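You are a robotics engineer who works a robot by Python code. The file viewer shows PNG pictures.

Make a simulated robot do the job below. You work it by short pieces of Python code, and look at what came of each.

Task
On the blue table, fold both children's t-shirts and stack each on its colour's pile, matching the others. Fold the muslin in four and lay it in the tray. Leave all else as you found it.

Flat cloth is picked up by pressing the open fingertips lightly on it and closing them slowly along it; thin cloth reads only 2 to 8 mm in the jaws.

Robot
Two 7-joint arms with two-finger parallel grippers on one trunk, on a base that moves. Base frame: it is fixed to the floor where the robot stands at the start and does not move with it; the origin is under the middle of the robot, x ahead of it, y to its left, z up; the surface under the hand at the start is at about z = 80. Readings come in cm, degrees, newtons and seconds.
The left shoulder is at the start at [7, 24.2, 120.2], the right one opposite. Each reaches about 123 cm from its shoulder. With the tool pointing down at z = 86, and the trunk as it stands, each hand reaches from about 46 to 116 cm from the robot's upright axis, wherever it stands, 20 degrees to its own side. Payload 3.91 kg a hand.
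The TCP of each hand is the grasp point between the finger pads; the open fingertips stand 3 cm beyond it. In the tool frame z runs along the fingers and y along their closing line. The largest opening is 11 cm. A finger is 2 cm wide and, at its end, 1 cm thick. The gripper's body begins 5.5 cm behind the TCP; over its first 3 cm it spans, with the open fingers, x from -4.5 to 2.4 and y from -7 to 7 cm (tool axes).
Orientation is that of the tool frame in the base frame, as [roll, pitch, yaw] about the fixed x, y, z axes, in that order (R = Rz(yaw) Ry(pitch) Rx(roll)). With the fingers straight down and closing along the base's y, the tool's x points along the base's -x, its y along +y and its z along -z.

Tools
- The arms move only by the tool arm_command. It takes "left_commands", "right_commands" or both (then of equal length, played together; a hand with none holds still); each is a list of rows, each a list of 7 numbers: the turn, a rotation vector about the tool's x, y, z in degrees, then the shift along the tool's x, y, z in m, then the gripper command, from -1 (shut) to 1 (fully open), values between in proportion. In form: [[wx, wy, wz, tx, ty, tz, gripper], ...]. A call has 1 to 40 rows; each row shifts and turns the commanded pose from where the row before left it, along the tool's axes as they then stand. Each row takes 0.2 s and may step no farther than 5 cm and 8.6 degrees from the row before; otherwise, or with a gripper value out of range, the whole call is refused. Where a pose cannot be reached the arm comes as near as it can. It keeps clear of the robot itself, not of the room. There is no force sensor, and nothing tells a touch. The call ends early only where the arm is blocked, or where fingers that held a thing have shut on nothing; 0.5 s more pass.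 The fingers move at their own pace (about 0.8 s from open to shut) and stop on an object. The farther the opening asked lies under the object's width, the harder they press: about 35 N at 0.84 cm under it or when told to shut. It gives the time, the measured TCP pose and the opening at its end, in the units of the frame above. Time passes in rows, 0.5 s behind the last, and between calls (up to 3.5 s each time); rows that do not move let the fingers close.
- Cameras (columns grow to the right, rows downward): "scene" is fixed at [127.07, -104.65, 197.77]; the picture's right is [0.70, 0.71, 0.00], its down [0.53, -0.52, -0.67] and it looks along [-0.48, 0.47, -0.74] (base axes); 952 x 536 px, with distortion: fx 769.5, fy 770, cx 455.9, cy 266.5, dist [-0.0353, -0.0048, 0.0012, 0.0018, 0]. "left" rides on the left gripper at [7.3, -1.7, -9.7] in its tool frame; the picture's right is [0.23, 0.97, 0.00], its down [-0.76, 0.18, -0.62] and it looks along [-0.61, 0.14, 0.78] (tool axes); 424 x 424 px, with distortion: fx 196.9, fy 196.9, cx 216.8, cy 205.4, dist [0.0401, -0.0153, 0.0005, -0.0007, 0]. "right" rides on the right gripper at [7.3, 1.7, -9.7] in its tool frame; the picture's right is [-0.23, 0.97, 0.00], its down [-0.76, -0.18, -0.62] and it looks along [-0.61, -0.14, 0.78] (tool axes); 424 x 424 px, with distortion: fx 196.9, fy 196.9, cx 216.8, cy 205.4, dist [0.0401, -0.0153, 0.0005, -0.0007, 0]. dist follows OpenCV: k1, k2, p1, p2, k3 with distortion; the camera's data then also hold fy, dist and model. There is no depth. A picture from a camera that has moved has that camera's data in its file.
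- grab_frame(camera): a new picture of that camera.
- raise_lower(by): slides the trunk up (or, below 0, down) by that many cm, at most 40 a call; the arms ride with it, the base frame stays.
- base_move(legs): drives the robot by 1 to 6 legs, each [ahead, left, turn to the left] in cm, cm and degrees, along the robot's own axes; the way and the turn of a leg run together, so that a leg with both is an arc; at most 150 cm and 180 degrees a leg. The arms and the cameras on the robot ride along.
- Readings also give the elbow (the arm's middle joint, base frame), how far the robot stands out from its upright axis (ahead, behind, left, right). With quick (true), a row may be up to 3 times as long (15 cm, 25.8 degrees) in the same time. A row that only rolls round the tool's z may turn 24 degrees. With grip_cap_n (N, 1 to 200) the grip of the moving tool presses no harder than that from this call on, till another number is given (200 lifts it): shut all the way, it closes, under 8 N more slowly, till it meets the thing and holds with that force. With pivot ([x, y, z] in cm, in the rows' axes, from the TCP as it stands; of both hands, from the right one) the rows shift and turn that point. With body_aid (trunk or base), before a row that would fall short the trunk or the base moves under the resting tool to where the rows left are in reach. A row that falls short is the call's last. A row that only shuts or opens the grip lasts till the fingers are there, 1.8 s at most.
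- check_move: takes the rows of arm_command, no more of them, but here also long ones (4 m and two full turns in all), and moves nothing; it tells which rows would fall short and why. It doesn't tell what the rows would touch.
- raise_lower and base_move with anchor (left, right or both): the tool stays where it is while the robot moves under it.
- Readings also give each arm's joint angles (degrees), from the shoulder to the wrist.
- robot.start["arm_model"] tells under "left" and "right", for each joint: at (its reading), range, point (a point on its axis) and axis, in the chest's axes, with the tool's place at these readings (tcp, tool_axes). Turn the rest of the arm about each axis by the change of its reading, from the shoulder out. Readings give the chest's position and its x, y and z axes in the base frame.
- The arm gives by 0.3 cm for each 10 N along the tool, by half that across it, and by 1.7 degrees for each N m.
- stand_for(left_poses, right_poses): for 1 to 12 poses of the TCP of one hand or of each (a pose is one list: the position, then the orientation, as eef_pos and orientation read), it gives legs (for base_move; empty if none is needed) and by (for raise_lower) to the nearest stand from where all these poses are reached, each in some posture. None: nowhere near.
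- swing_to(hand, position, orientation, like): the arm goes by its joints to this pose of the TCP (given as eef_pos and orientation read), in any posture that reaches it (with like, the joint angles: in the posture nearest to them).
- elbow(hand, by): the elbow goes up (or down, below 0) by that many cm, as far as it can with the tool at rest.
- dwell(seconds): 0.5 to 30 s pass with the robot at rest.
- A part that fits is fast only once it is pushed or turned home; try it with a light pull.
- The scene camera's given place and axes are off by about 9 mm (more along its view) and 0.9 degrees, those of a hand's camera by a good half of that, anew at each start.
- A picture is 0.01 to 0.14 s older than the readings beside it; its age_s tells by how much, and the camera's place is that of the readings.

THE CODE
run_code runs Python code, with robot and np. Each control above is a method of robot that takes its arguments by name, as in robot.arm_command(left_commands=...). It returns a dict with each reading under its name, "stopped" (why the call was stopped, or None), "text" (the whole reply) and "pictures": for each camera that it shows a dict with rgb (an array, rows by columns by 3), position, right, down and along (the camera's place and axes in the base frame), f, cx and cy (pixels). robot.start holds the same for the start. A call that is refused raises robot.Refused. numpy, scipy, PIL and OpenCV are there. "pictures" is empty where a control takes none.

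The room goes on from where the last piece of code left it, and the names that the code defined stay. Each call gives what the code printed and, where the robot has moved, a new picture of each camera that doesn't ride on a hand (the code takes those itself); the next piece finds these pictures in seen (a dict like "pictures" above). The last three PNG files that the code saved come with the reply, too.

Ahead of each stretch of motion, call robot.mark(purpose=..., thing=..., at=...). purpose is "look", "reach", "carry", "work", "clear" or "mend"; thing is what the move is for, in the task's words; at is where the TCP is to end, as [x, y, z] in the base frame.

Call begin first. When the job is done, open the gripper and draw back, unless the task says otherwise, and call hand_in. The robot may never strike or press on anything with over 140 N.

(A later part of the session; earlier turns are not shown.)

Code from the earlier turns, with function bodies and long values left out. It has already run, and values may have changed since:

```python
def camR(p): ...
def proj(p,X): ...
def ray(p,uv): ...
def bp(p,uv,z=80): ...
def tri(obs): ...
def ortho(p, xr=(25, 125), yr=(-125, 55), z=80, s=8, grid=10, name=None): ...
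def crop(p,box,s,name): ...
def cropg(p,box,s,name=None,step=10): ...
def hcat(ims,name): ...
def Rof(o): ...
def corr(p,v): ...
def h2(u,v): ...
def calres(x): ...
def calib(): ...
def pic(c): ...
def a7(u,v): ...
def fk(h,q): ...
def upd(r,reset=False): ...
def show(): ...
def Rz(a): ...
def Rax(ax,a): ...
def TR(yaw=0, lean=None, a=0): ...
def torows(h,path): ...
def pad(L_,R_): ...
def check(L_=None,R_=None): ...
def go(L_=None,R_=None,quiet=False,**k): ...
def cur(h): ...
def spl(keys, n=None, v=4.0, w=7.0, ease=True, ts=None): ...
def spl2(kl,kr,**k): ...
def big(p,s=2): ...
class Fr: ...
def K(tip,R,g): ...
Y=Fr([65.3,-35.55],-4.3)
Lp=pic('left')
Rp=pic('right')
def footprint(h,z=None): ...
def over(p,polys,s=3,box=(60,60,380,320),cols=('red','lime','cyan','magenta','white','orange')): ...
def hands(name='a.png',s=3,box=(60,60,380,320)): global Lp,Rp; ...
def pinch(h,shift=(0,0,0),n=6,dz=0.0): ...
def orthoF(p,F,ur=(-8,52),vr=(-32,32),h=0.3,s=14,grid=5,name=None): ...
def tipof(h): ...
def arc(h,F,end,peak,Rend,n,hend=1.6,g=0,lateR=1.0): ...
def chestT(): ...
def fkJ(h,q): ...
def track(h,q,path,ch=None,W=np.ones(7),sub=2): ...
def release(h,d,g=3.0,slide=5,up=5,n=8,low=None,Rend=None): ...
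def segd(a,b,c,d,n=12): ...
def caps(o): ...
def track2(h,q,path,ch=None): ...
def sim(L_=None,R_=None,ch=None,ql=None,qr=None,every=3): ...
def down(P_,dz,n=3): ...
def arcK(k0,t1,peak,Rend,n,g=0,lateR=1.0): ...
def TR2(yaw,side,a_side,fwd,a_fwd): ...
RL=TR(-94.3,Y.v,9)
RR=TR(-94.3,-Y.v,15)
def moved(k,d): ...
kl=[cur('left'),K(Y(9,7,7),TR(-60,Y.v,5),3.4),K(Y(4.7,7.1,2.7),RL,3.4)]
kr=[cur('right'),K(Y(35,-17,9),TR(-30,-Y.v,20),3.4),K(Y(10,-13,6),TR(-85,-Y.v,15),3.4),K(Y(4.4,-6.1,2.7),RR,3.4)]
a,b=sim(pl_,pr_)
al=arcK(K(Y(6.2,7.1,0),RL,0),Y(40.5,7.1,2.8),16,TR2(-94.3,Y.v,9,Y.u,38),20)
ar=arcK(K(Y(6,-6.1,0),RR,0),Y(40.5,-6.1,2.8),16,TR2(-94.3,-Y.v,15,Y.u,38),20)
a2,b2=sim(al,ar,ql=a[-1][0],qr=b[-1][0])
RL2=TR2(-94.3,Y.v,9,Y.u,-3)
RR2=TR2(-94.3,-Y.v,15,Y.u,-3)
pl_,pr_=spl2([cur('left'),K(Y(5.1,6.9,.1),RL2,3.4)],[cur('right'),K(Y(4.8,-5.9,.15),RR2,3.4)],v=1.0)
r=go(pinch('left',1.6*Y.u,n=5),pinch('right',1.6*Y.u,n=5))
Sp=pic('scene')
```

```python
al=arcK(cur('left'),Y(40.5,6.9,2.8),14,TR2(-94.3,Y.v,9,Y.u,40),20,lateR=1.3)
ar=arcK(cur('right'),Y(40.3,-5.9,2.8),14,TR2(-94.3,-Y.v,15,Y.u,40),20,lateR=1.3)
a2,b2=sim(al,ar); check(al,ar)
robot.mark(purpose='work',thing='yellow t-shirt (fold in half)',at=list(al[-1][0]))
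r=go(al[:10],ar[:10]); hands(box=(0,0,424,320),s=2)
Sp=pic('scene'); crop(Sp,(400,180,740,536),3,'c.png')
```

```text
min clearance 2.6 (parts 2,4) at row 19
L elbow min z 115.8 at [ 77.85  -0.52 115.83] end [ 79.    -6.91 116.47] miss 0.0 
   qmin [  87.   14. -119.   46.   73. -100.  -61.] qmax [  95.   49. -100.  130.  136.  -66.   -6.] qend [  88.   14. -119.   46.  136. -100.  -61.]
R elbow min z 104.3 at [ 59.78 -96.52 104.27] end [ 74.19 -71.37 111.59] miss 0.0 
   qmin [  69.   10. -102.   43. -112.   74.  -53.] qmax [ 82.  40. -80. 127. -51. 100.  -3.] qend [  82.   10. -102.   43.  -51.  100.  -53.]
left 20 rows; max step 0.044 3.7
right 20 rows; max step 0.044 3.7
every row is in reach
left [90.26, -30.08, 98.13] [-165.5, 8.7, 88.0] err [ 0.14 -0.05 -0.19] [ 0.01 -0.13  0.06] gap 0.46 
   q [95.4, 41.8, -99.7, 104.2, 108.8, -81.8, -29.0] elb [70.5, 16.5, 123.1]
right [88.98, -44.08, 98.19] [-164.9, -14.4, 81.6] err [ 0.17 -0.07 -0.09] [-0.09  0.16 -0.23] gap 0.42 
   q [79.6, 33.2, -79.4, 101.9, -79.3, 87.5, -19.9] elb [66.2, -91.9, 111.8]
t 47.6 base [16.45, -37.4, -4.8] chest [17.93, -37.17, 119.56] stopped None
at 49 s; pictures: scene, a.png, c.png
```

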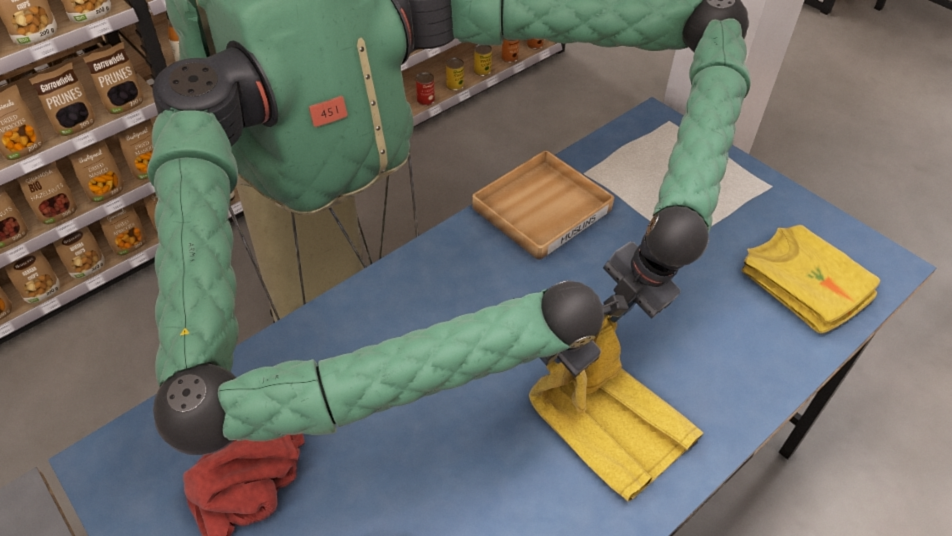

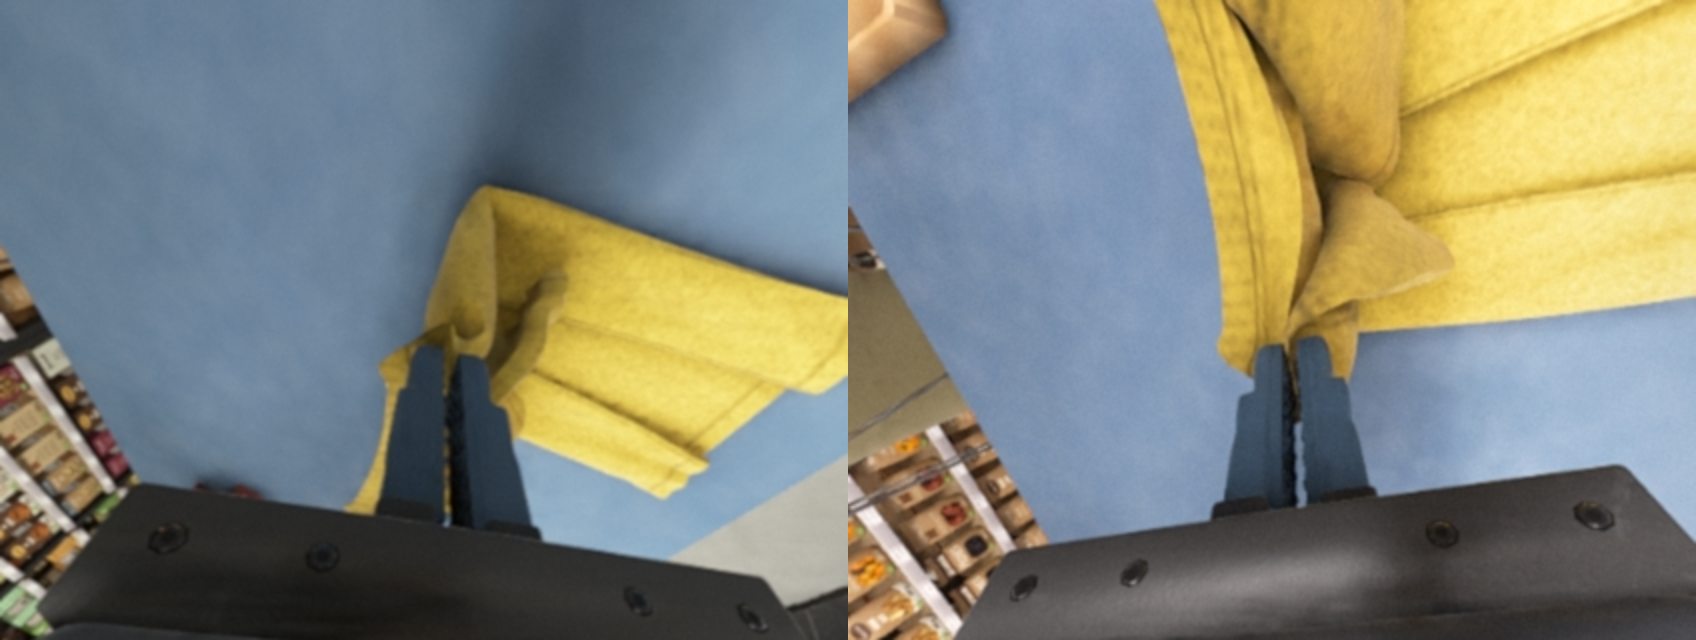

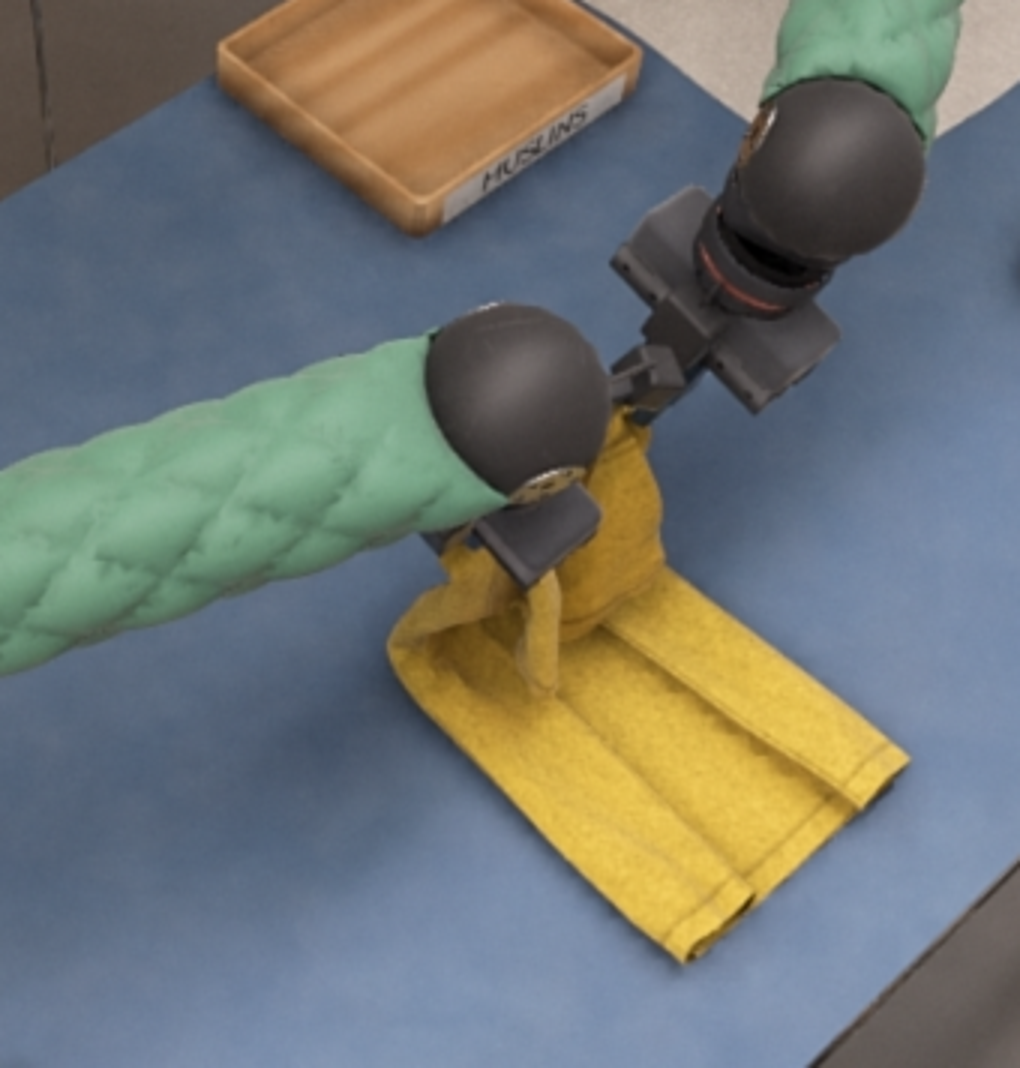

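```python
X,e=tri([(Rp,h2(1450-848,258)),(Sp,(400+540/3,180+693/3))]); print(Y.inv(X),X,e)
r=go(al[10:],ar[10:]); hands(box=(0,0,424,320),s=2)
Sp=pic('scene'); crop(Sp,(480,280,800,536),4,'c.png'); orthoF(Sp,Y,ur=(15,55),vr=(-20,20),s=20,h=1.5,name='b.png')
```

```text
[29.45 -4.72] [ 94.32 -42.47  83.97] [np.float64(0.03225280114414623), np.float64(0.032252801144120845)]
left [108.31, -31.37, 84.88] [-139.9, 6.8, 91.6] err [ 0.17  0.01 -0.19] [ 0.09 -0.25  0.12] gap 0.44 
   q [83.0, 19.2, -100.4, 51.5, 121.4, -103.9, -54.1] elb [78.2, -3.1, 112.7]
right [107.06, -45.44, 84.81] [-138.9, -11.4, 75.8] err [ 0.22 -0.07 -0.21] [-0.01  0.12 -0.1 ] gap 0.42 
   q [74.9, 12.3, -81.5, 48.2, -68.4, 105.6, -45.9] elb [72.9, -73.8, 106.4]
t 51.0 base [16.44, -37.4, -4.8] chest [18.22, -37.19, 119.71] stopped None
at 52 s; pictures: scene, a.png, c.png, b.png
```

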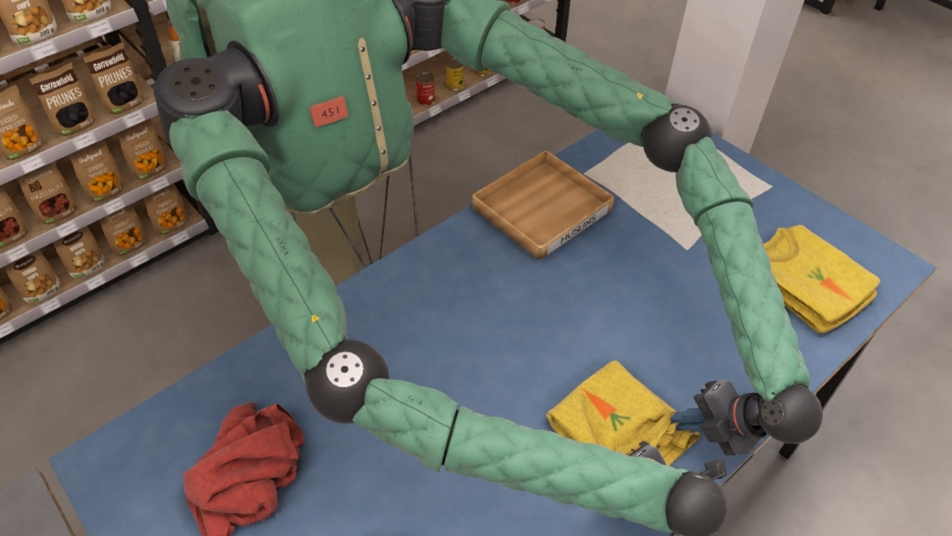

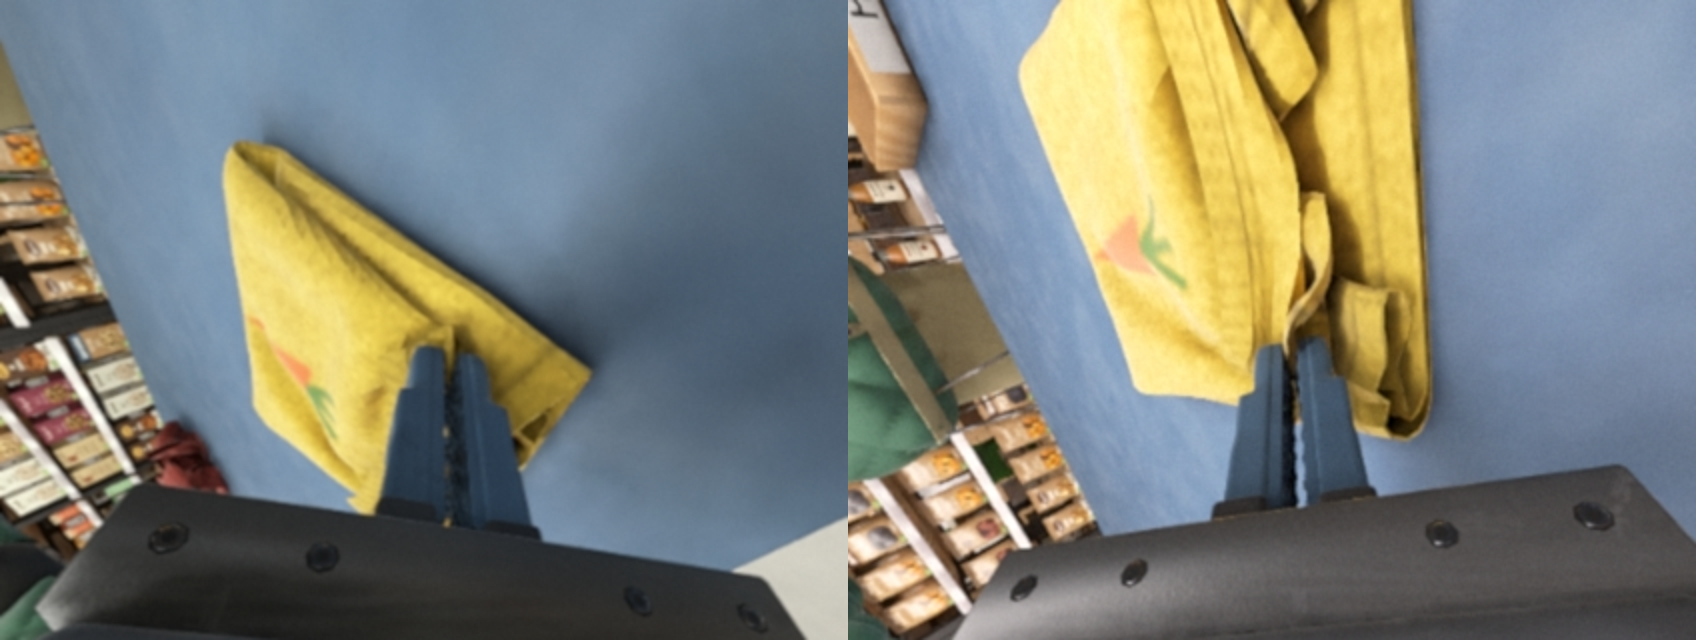

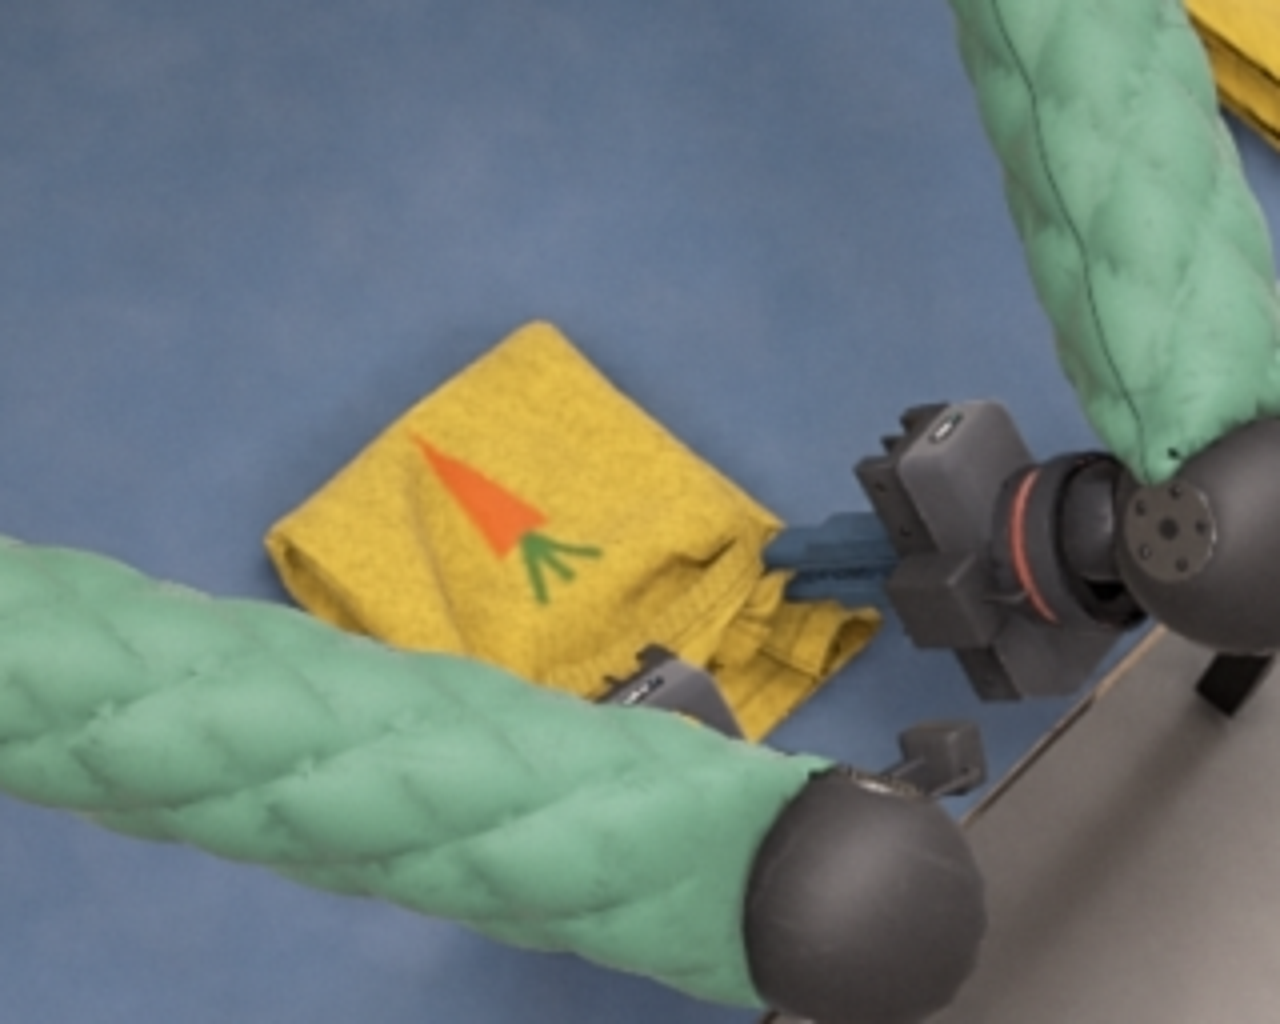

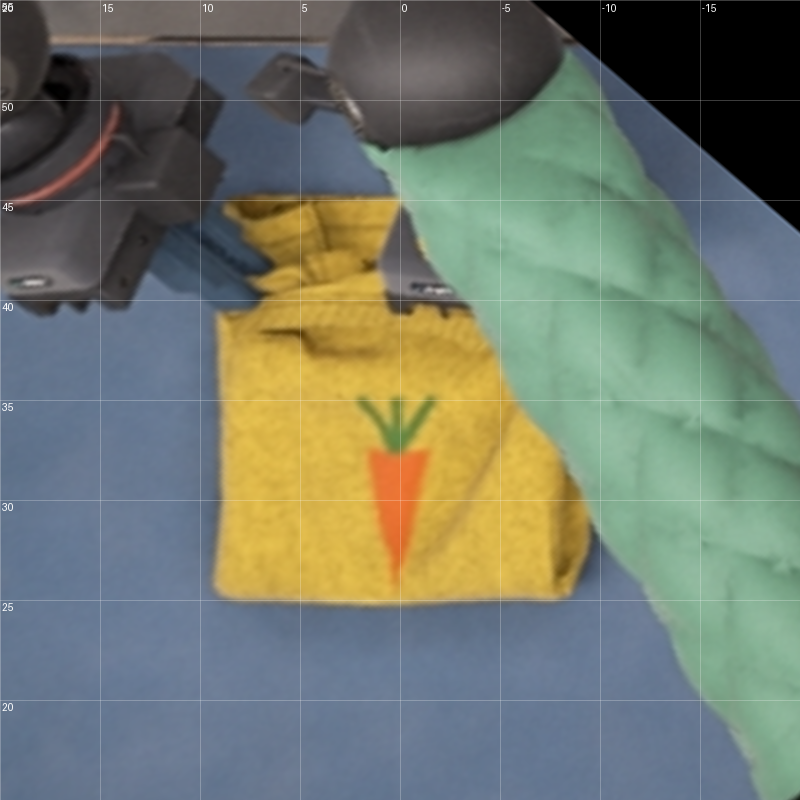

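```python
pl_=release('left',Y.u,g=3.2,low=2.6,slide=5.5,up=4,Rend=TR2(-94.3,Y.v,9,Y.u,14)); pr_=release('right',Y.u,g=3.2,low=2.6,slide=5.5,up=4,Rend=TR2(-94.3,-Y.v,15,Y.u,14))
a,b=sim(pl_,pr_); check(pl_,pr_)
```

```text
min clearance 2.6 (parts 2,4) at row 4
L elbow min z 114.0 at [ 79.17  -4.12 114.02] end [ 78.98  -5.43 128.24] miss 0.0 
   qmin [  85.    7. -134.   34.  127. -104.  -70.] qmax [ 102.   18. -108.   58.  147.  -72.  -56.] qend [ 102.   15. -134.   58.  140.  -72.  -64.]
R elbow min z 108.0 at [ 73.84 -73.38 108.04] end [ 74.8  -74.64 122.76] miss 0.0 
   qmin [  77.    3. -117.   30.  -62.   74.  -62.] qmax [ 95.  13. -88.  56. -40. 103. -48.] qend [  95.   13. -117.   56.  -49.   74.  -56.]
left 11 rows; max step 0.033 5.4
right 11 rows; max step 0.033 5.4
every row is in reach
at 52 s; pictures: scene
```

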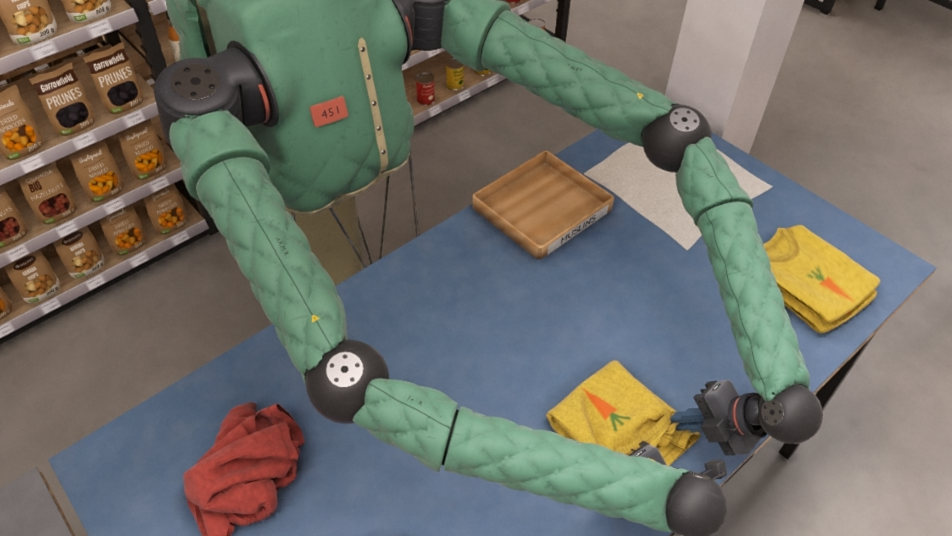

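```python
robot.mark(purpose='clear',thing='yellow t-shirt (let go of the collar end)',at=list(pl_[-1][0]))
r=go(pl_,pr_); hands(box=(0,0,424,320),s=2)
Sp=pic('scene'); crop(Sp,(480,280,800,536),4,'c.png'); orthoF(Sp,Y,ur=(15,55),vr=(-20,20),s=20,h=1.5,name='b.png')
```

```text
left [113.54, -31.75, 90.28] [-165.8, 8.9, 87.7] err [-0.04  0.04  0.09] [-0.17  0.04 -0.2 ] gap 3.21 
   q [89.7, 23.5, -102.0, 61.3, 111.0, -84.6, -54.0] elb [77.7, 0.8, 118.7]
right [112.26, -45.86, 90.19] [-165.2, -14.5, 82.0] err [-0.05 -0.08  0.06] [0.   0.32 0.09] gap 3.21 
   q [80.4, 16.8, -83.3, 58.3, -79.7, 88.6, -47.8] elb [72.8, -77.9, 111.3]
t 55.1 base [16.44, -37.4, -4.8] chest [18.16, -37.18, 119.65] stopped None
at 55 s; pictures: scene, a.png, c.png, b.png
```

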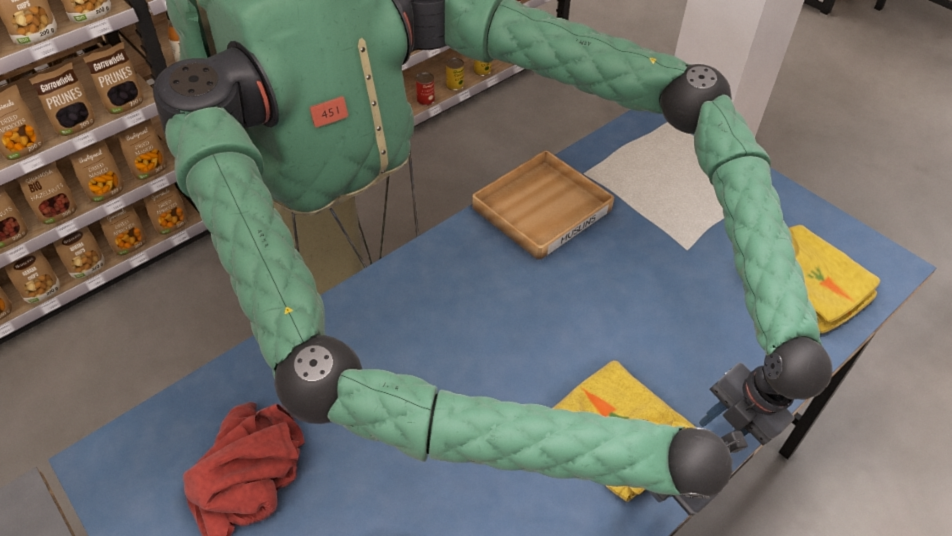

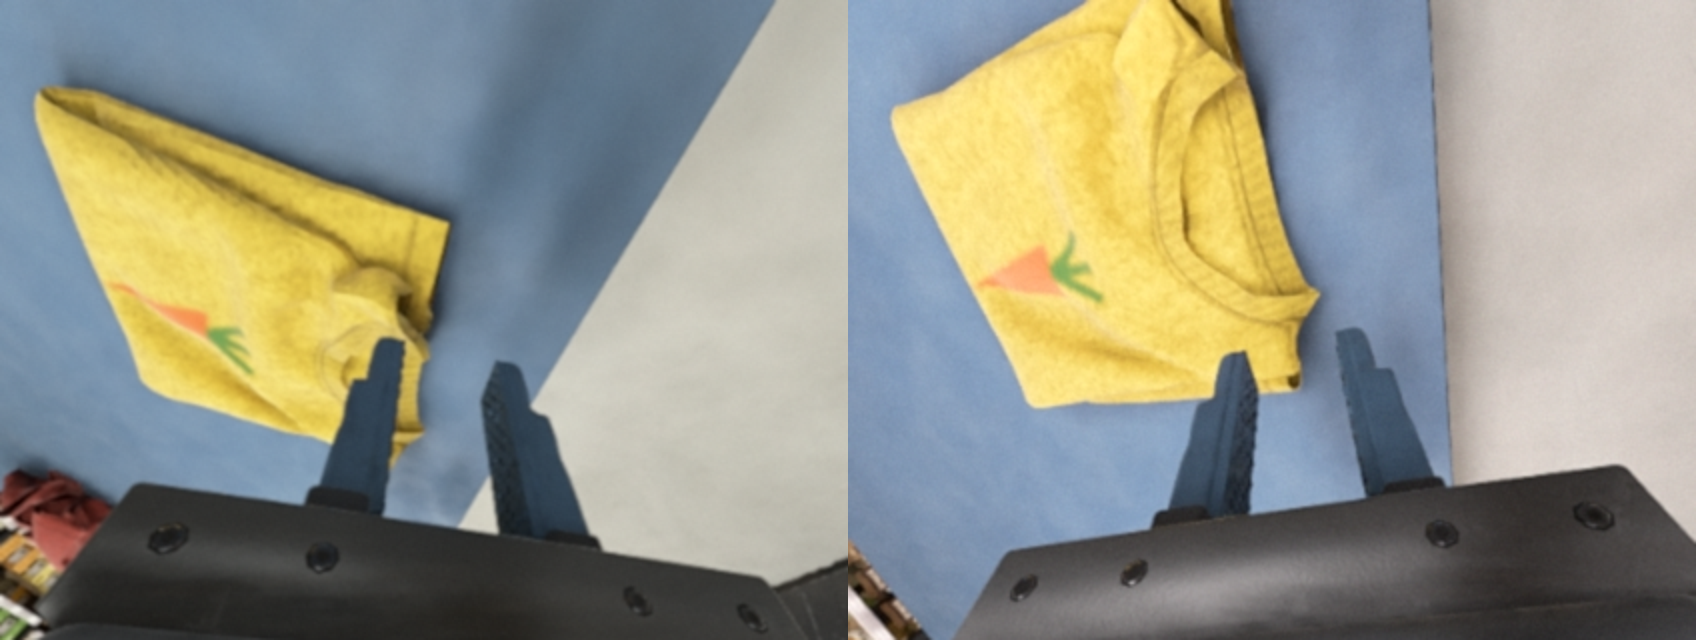

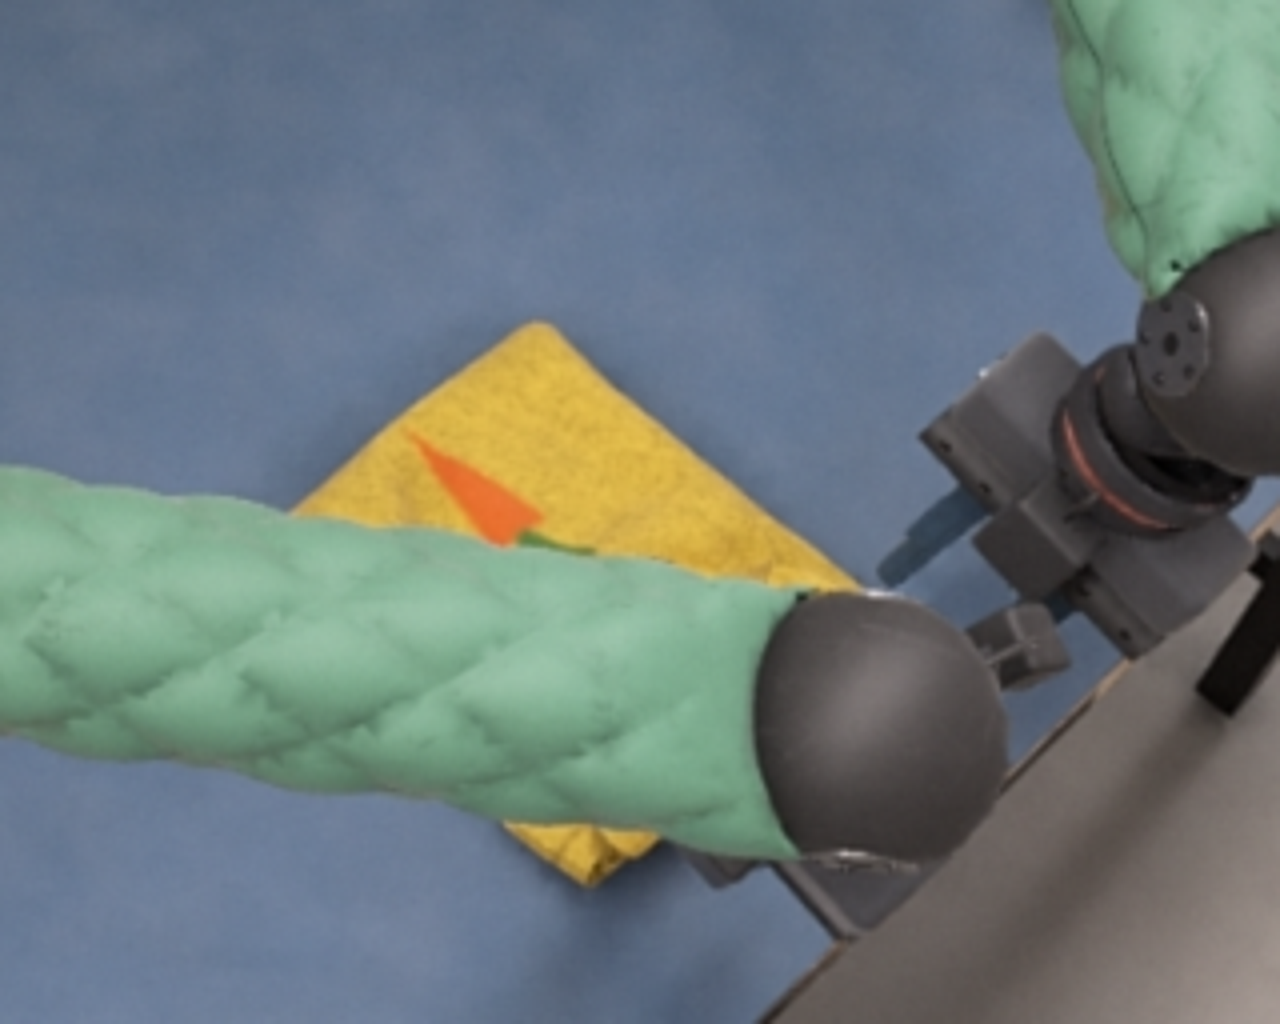

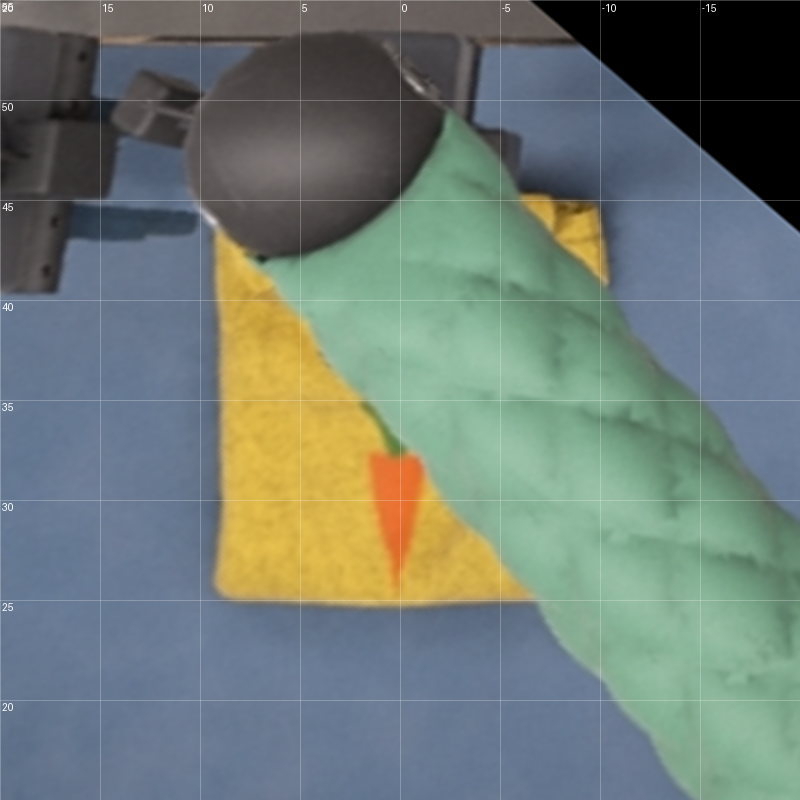

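```python
Rg=TR(-94.3,-Y.u,4)
kl=[cur('left'),K(Y(40,4,8),TR(-94.3,Y.v,3),4),K(Y(30,.6,6),Rg,4.5),K(Y(28,.3,4),Rg,4.5)]
kr=[cur('right'),K(Y(41,-19,12),TR(-70,-Y.v,8),5),([68,-80,100],TR(-4.3),6)]
pl_,pr_=spl2(kl,kr)
a,b=sim(pl_,pr_); check(pl_,pr_)
robot.mark(purpose='reach',thing='yellow t-shirt (middle of the fold)',at=list(pl_[-1][0]))
r=go(pl_,pr_); hands(box=(0,0,424,320),s=2)
Sp=pic('scene'); crop(Sp,(480,280,800,536),4,'c.png'); orthoF(Sp,Y,ur=(15,55),vr=(-20,20),s=20,h=1.5,name='b.png')
```

```text
min clearance 2.9 (parts 2,4) at row 0
L elbow min z 117.8 at [ 78.52   0.02 117.81] end [ 76.08   7.37 122.42] miss 0.0 
   qmin [  89.   22. -112.   59.   86.  -85.  -55.] qmax [  96.   30. -102.  102.  111.  -69.  -18.] qend [  95.   30. -112.  102.   86.  -69.  -18.]
R elbow min z 111.0 at [ 73.34 -77.24 110.96] end [  31.96 -114.74  119.05] miss 0.0 
   qmin [  80.   17.  -86.   57.  -91.   84. -127.] qmax [ 85.  79. -83. 132. -80.  90. -50.] qend [  85.   79.  -86.  132.  -91.   90. -127.]
left 19 rows; max step 0.015 2.5
right 19 rows; max step 0.044 6.8
every row is in reach
left [93.03, -37.31, 86.98] [176.3, 0.0, 85.8] err [-0.    0.02 -0.01] [0.02 0.3  0.1 ] gap 4.5 
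   q [95.4, 31.2, -111.2, 102.9, 86.3, -69.6, -17.7] elb [75.2, 7.8, 122.8]
right [68.04, -80.01, 99.94] [-180.0, 0.1, 175.7] err [ 0.04 -0.01 -0.06] [-0.01 -0.1  -0.  ] gap 5.81 
   q [86.2, 78.9, -85.9, 132.7, -90.8, 90.5, -126.3] elb [31.7, -115.1, 118.9]
t 60.0 base [16.44, -37.4, -4.8] chest [17.63, -37.51, 119.51] stopped None
at 60 s; pictures: scene, a.png, c.png, b.png
```

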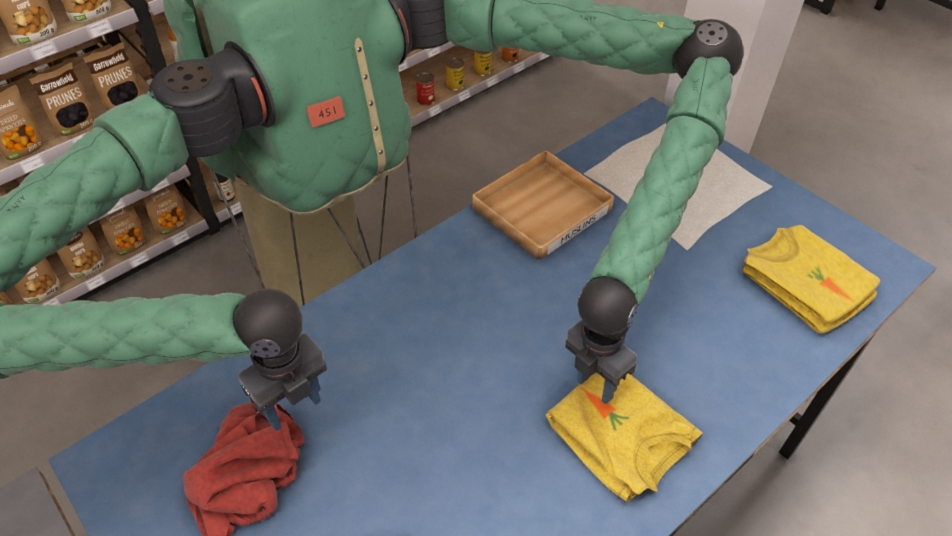

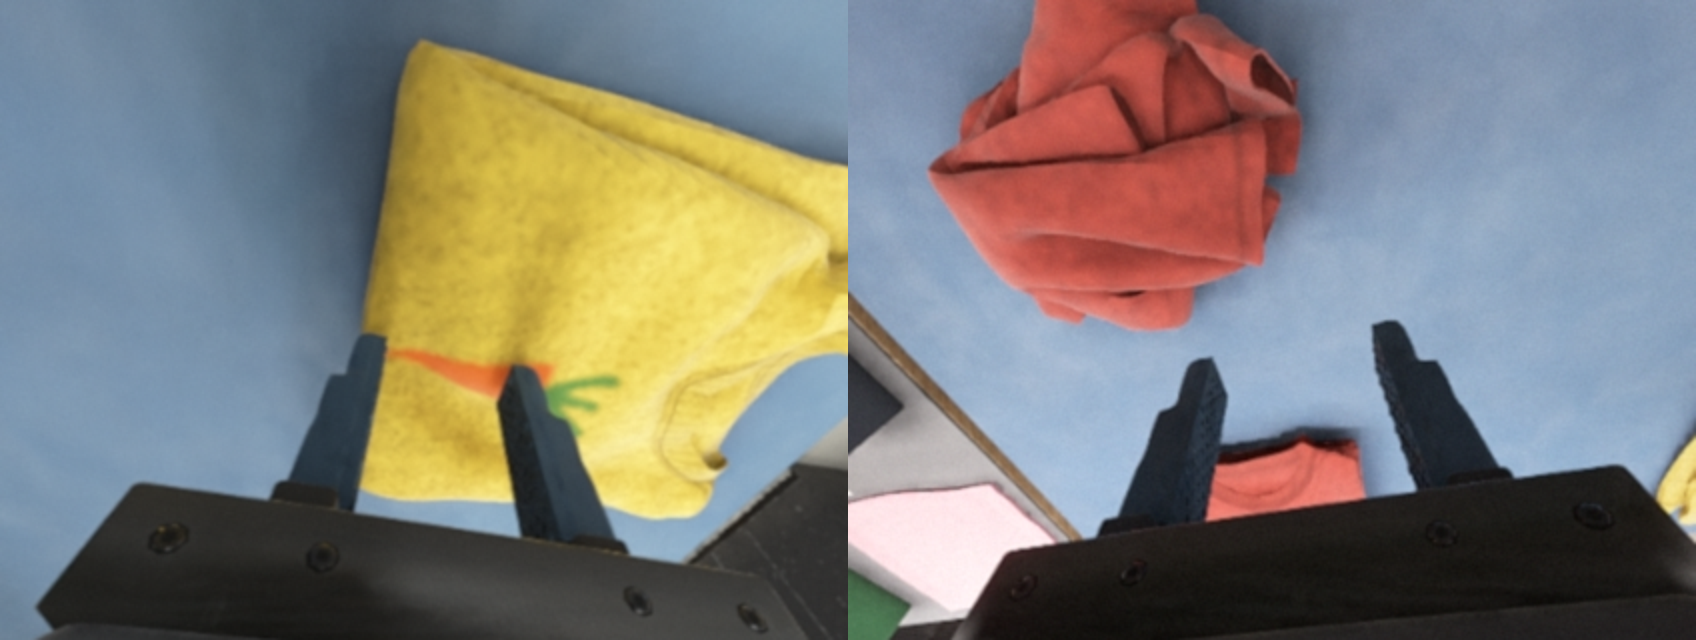

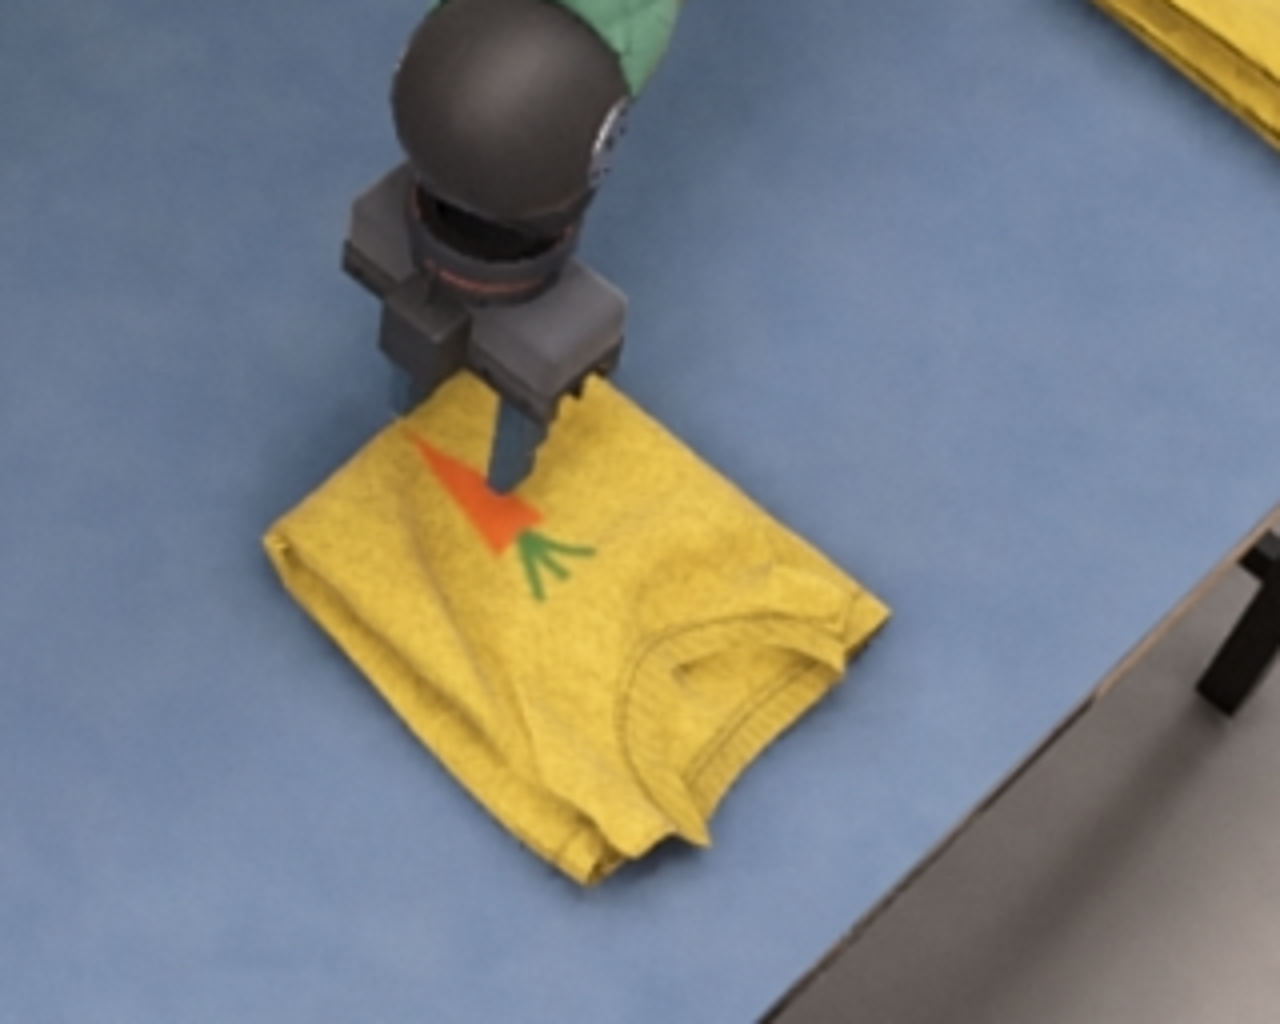

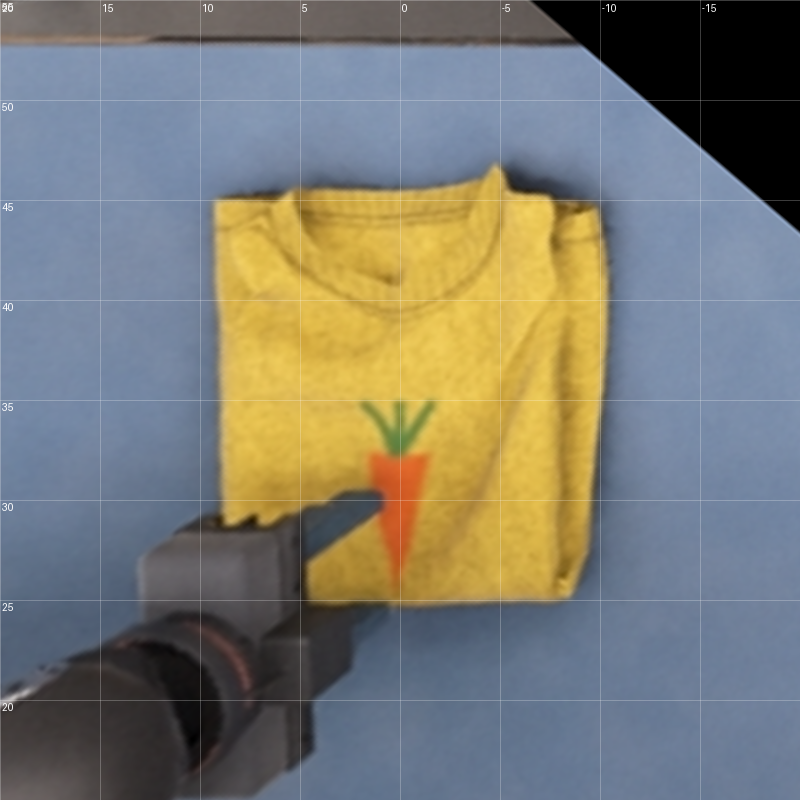

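```python
Rp2=Rp
def c4(u,v): return (480+(u+.5)/4-.5,280+(v+.5)/4-.5)
for nm,a_,b_ in[('carrot corner L',h2(551,365),c4(543,518)),('green L',h2(618,381),c4(596,552)),('green mid',h2(598,407),c4(568,579))]:
    X,e=tri([(Lp,a_),(Sp,b_)]); print(nm,Y.inv(X),X[2],e[0])
r=go(spl([cur('left'),K(Y(28.6,.2,2.5),Rg,4.5),K(Y(28.6,.2,.35),Rg,4.5)],v=1.0)); hands()
```

```text
carrot corner L [32.64  0.67] 82.79777975237373 0.11886833703570145
green L [35.38  0.79] 83.36700140666166 0.1217666810515388
green mid [35.42 -0.86] 83.05576536537572 0.062234347028380335
left [93.64, -37.47, 83.69] [176.1, 0.1, 85.8] err [0.01 0.01 0.35] [-0.09  0.11  0.1 ] gap 4.48 
   q [93.6, 30.2, -112.5, 100.9, 84.7, -67.5, -17.9] elb [75.6, 6.9, 121.1]
right [68.01, -80.03, 100.0] [-180.0, 0.1, 175.7] err [ 0.01 -0.03  0.  ] [-0.01 -0.1  -0.  ] gap 5.81 
   q [86.3, 78.9, -85.9, 132.7, -90.8, 90.6, -126.3] elb [31.8, -115.1, 118.9]
t 61.6 base [16.44, -37.4, -4.8] chest [17.52, -37.52, 119.47] stopped None
at 63 s; pictures: scene, a.png
```

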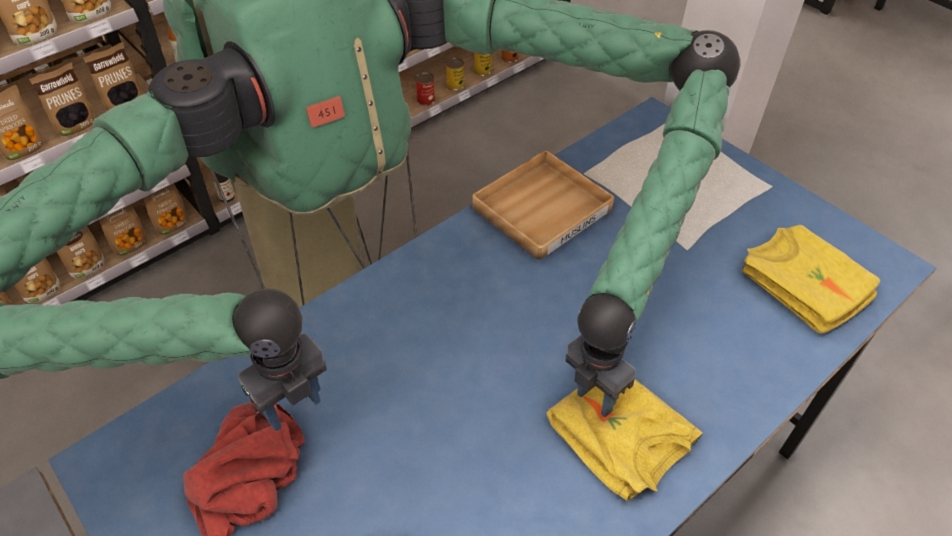

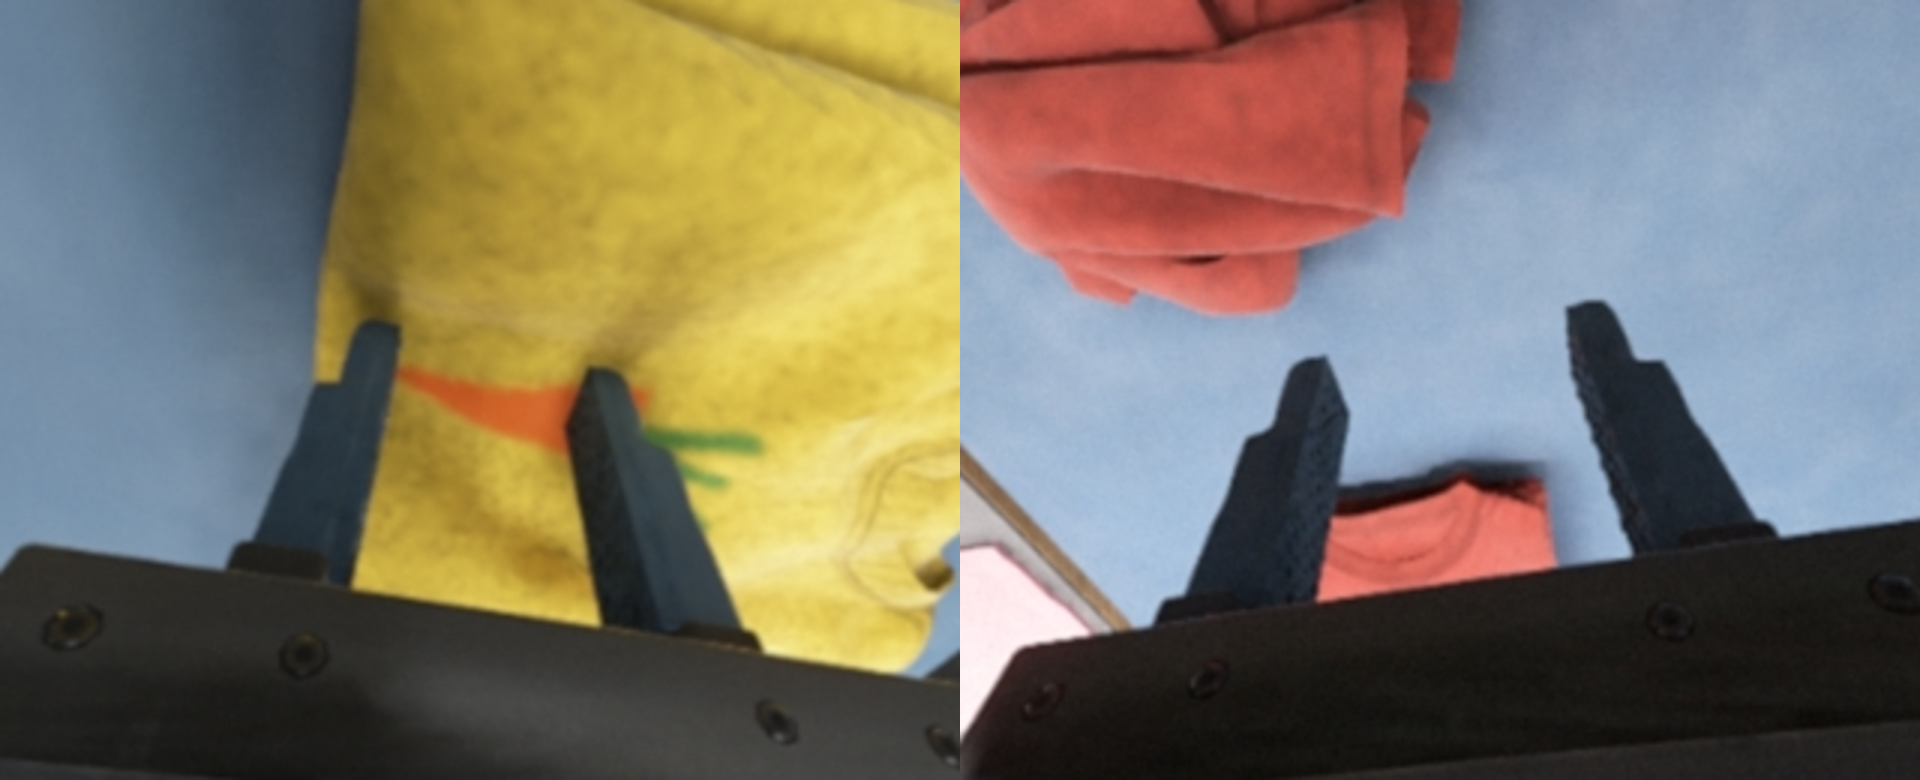

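```python
r=go(pinch('left',1.9*Y.u,n=6)); hands()
print(Y.inv(tipof('left')))
Sp=pic('scene'); crop(Sp,(480,280,800,536),4,'c.png')
```

```text
left [95.54, -37.62, 83.77] [176.2, 0.2, 85.6] err [0.02 0.   0.43] [-0.18  0.21 -0.1 ] gap 0.72 
   q [93.1, 29.5, -111.7, 98.0, 85.8, -67.8, -20.5] elb [75.9, 6.3, 120.7]
right [68.05, -80.04, 99.99] [-180.0, 0.1, 175.7] err [ 0.05 -0.04 -0.01] [-0.01 -0.1  -0.  ] gap 5.81 
   q [86.3, 78.8, -85.9, 132.6, -90.7, 90.6, -126.3] elb [31.8, -115.1, 118.9]
t 68.9 base [16.44, -37.4, -4.8] chest [17.47, -37.52, 119.45] stopped None
[30.5  0.2]
at 70 s; pictures: scene, a.png, c.png
```

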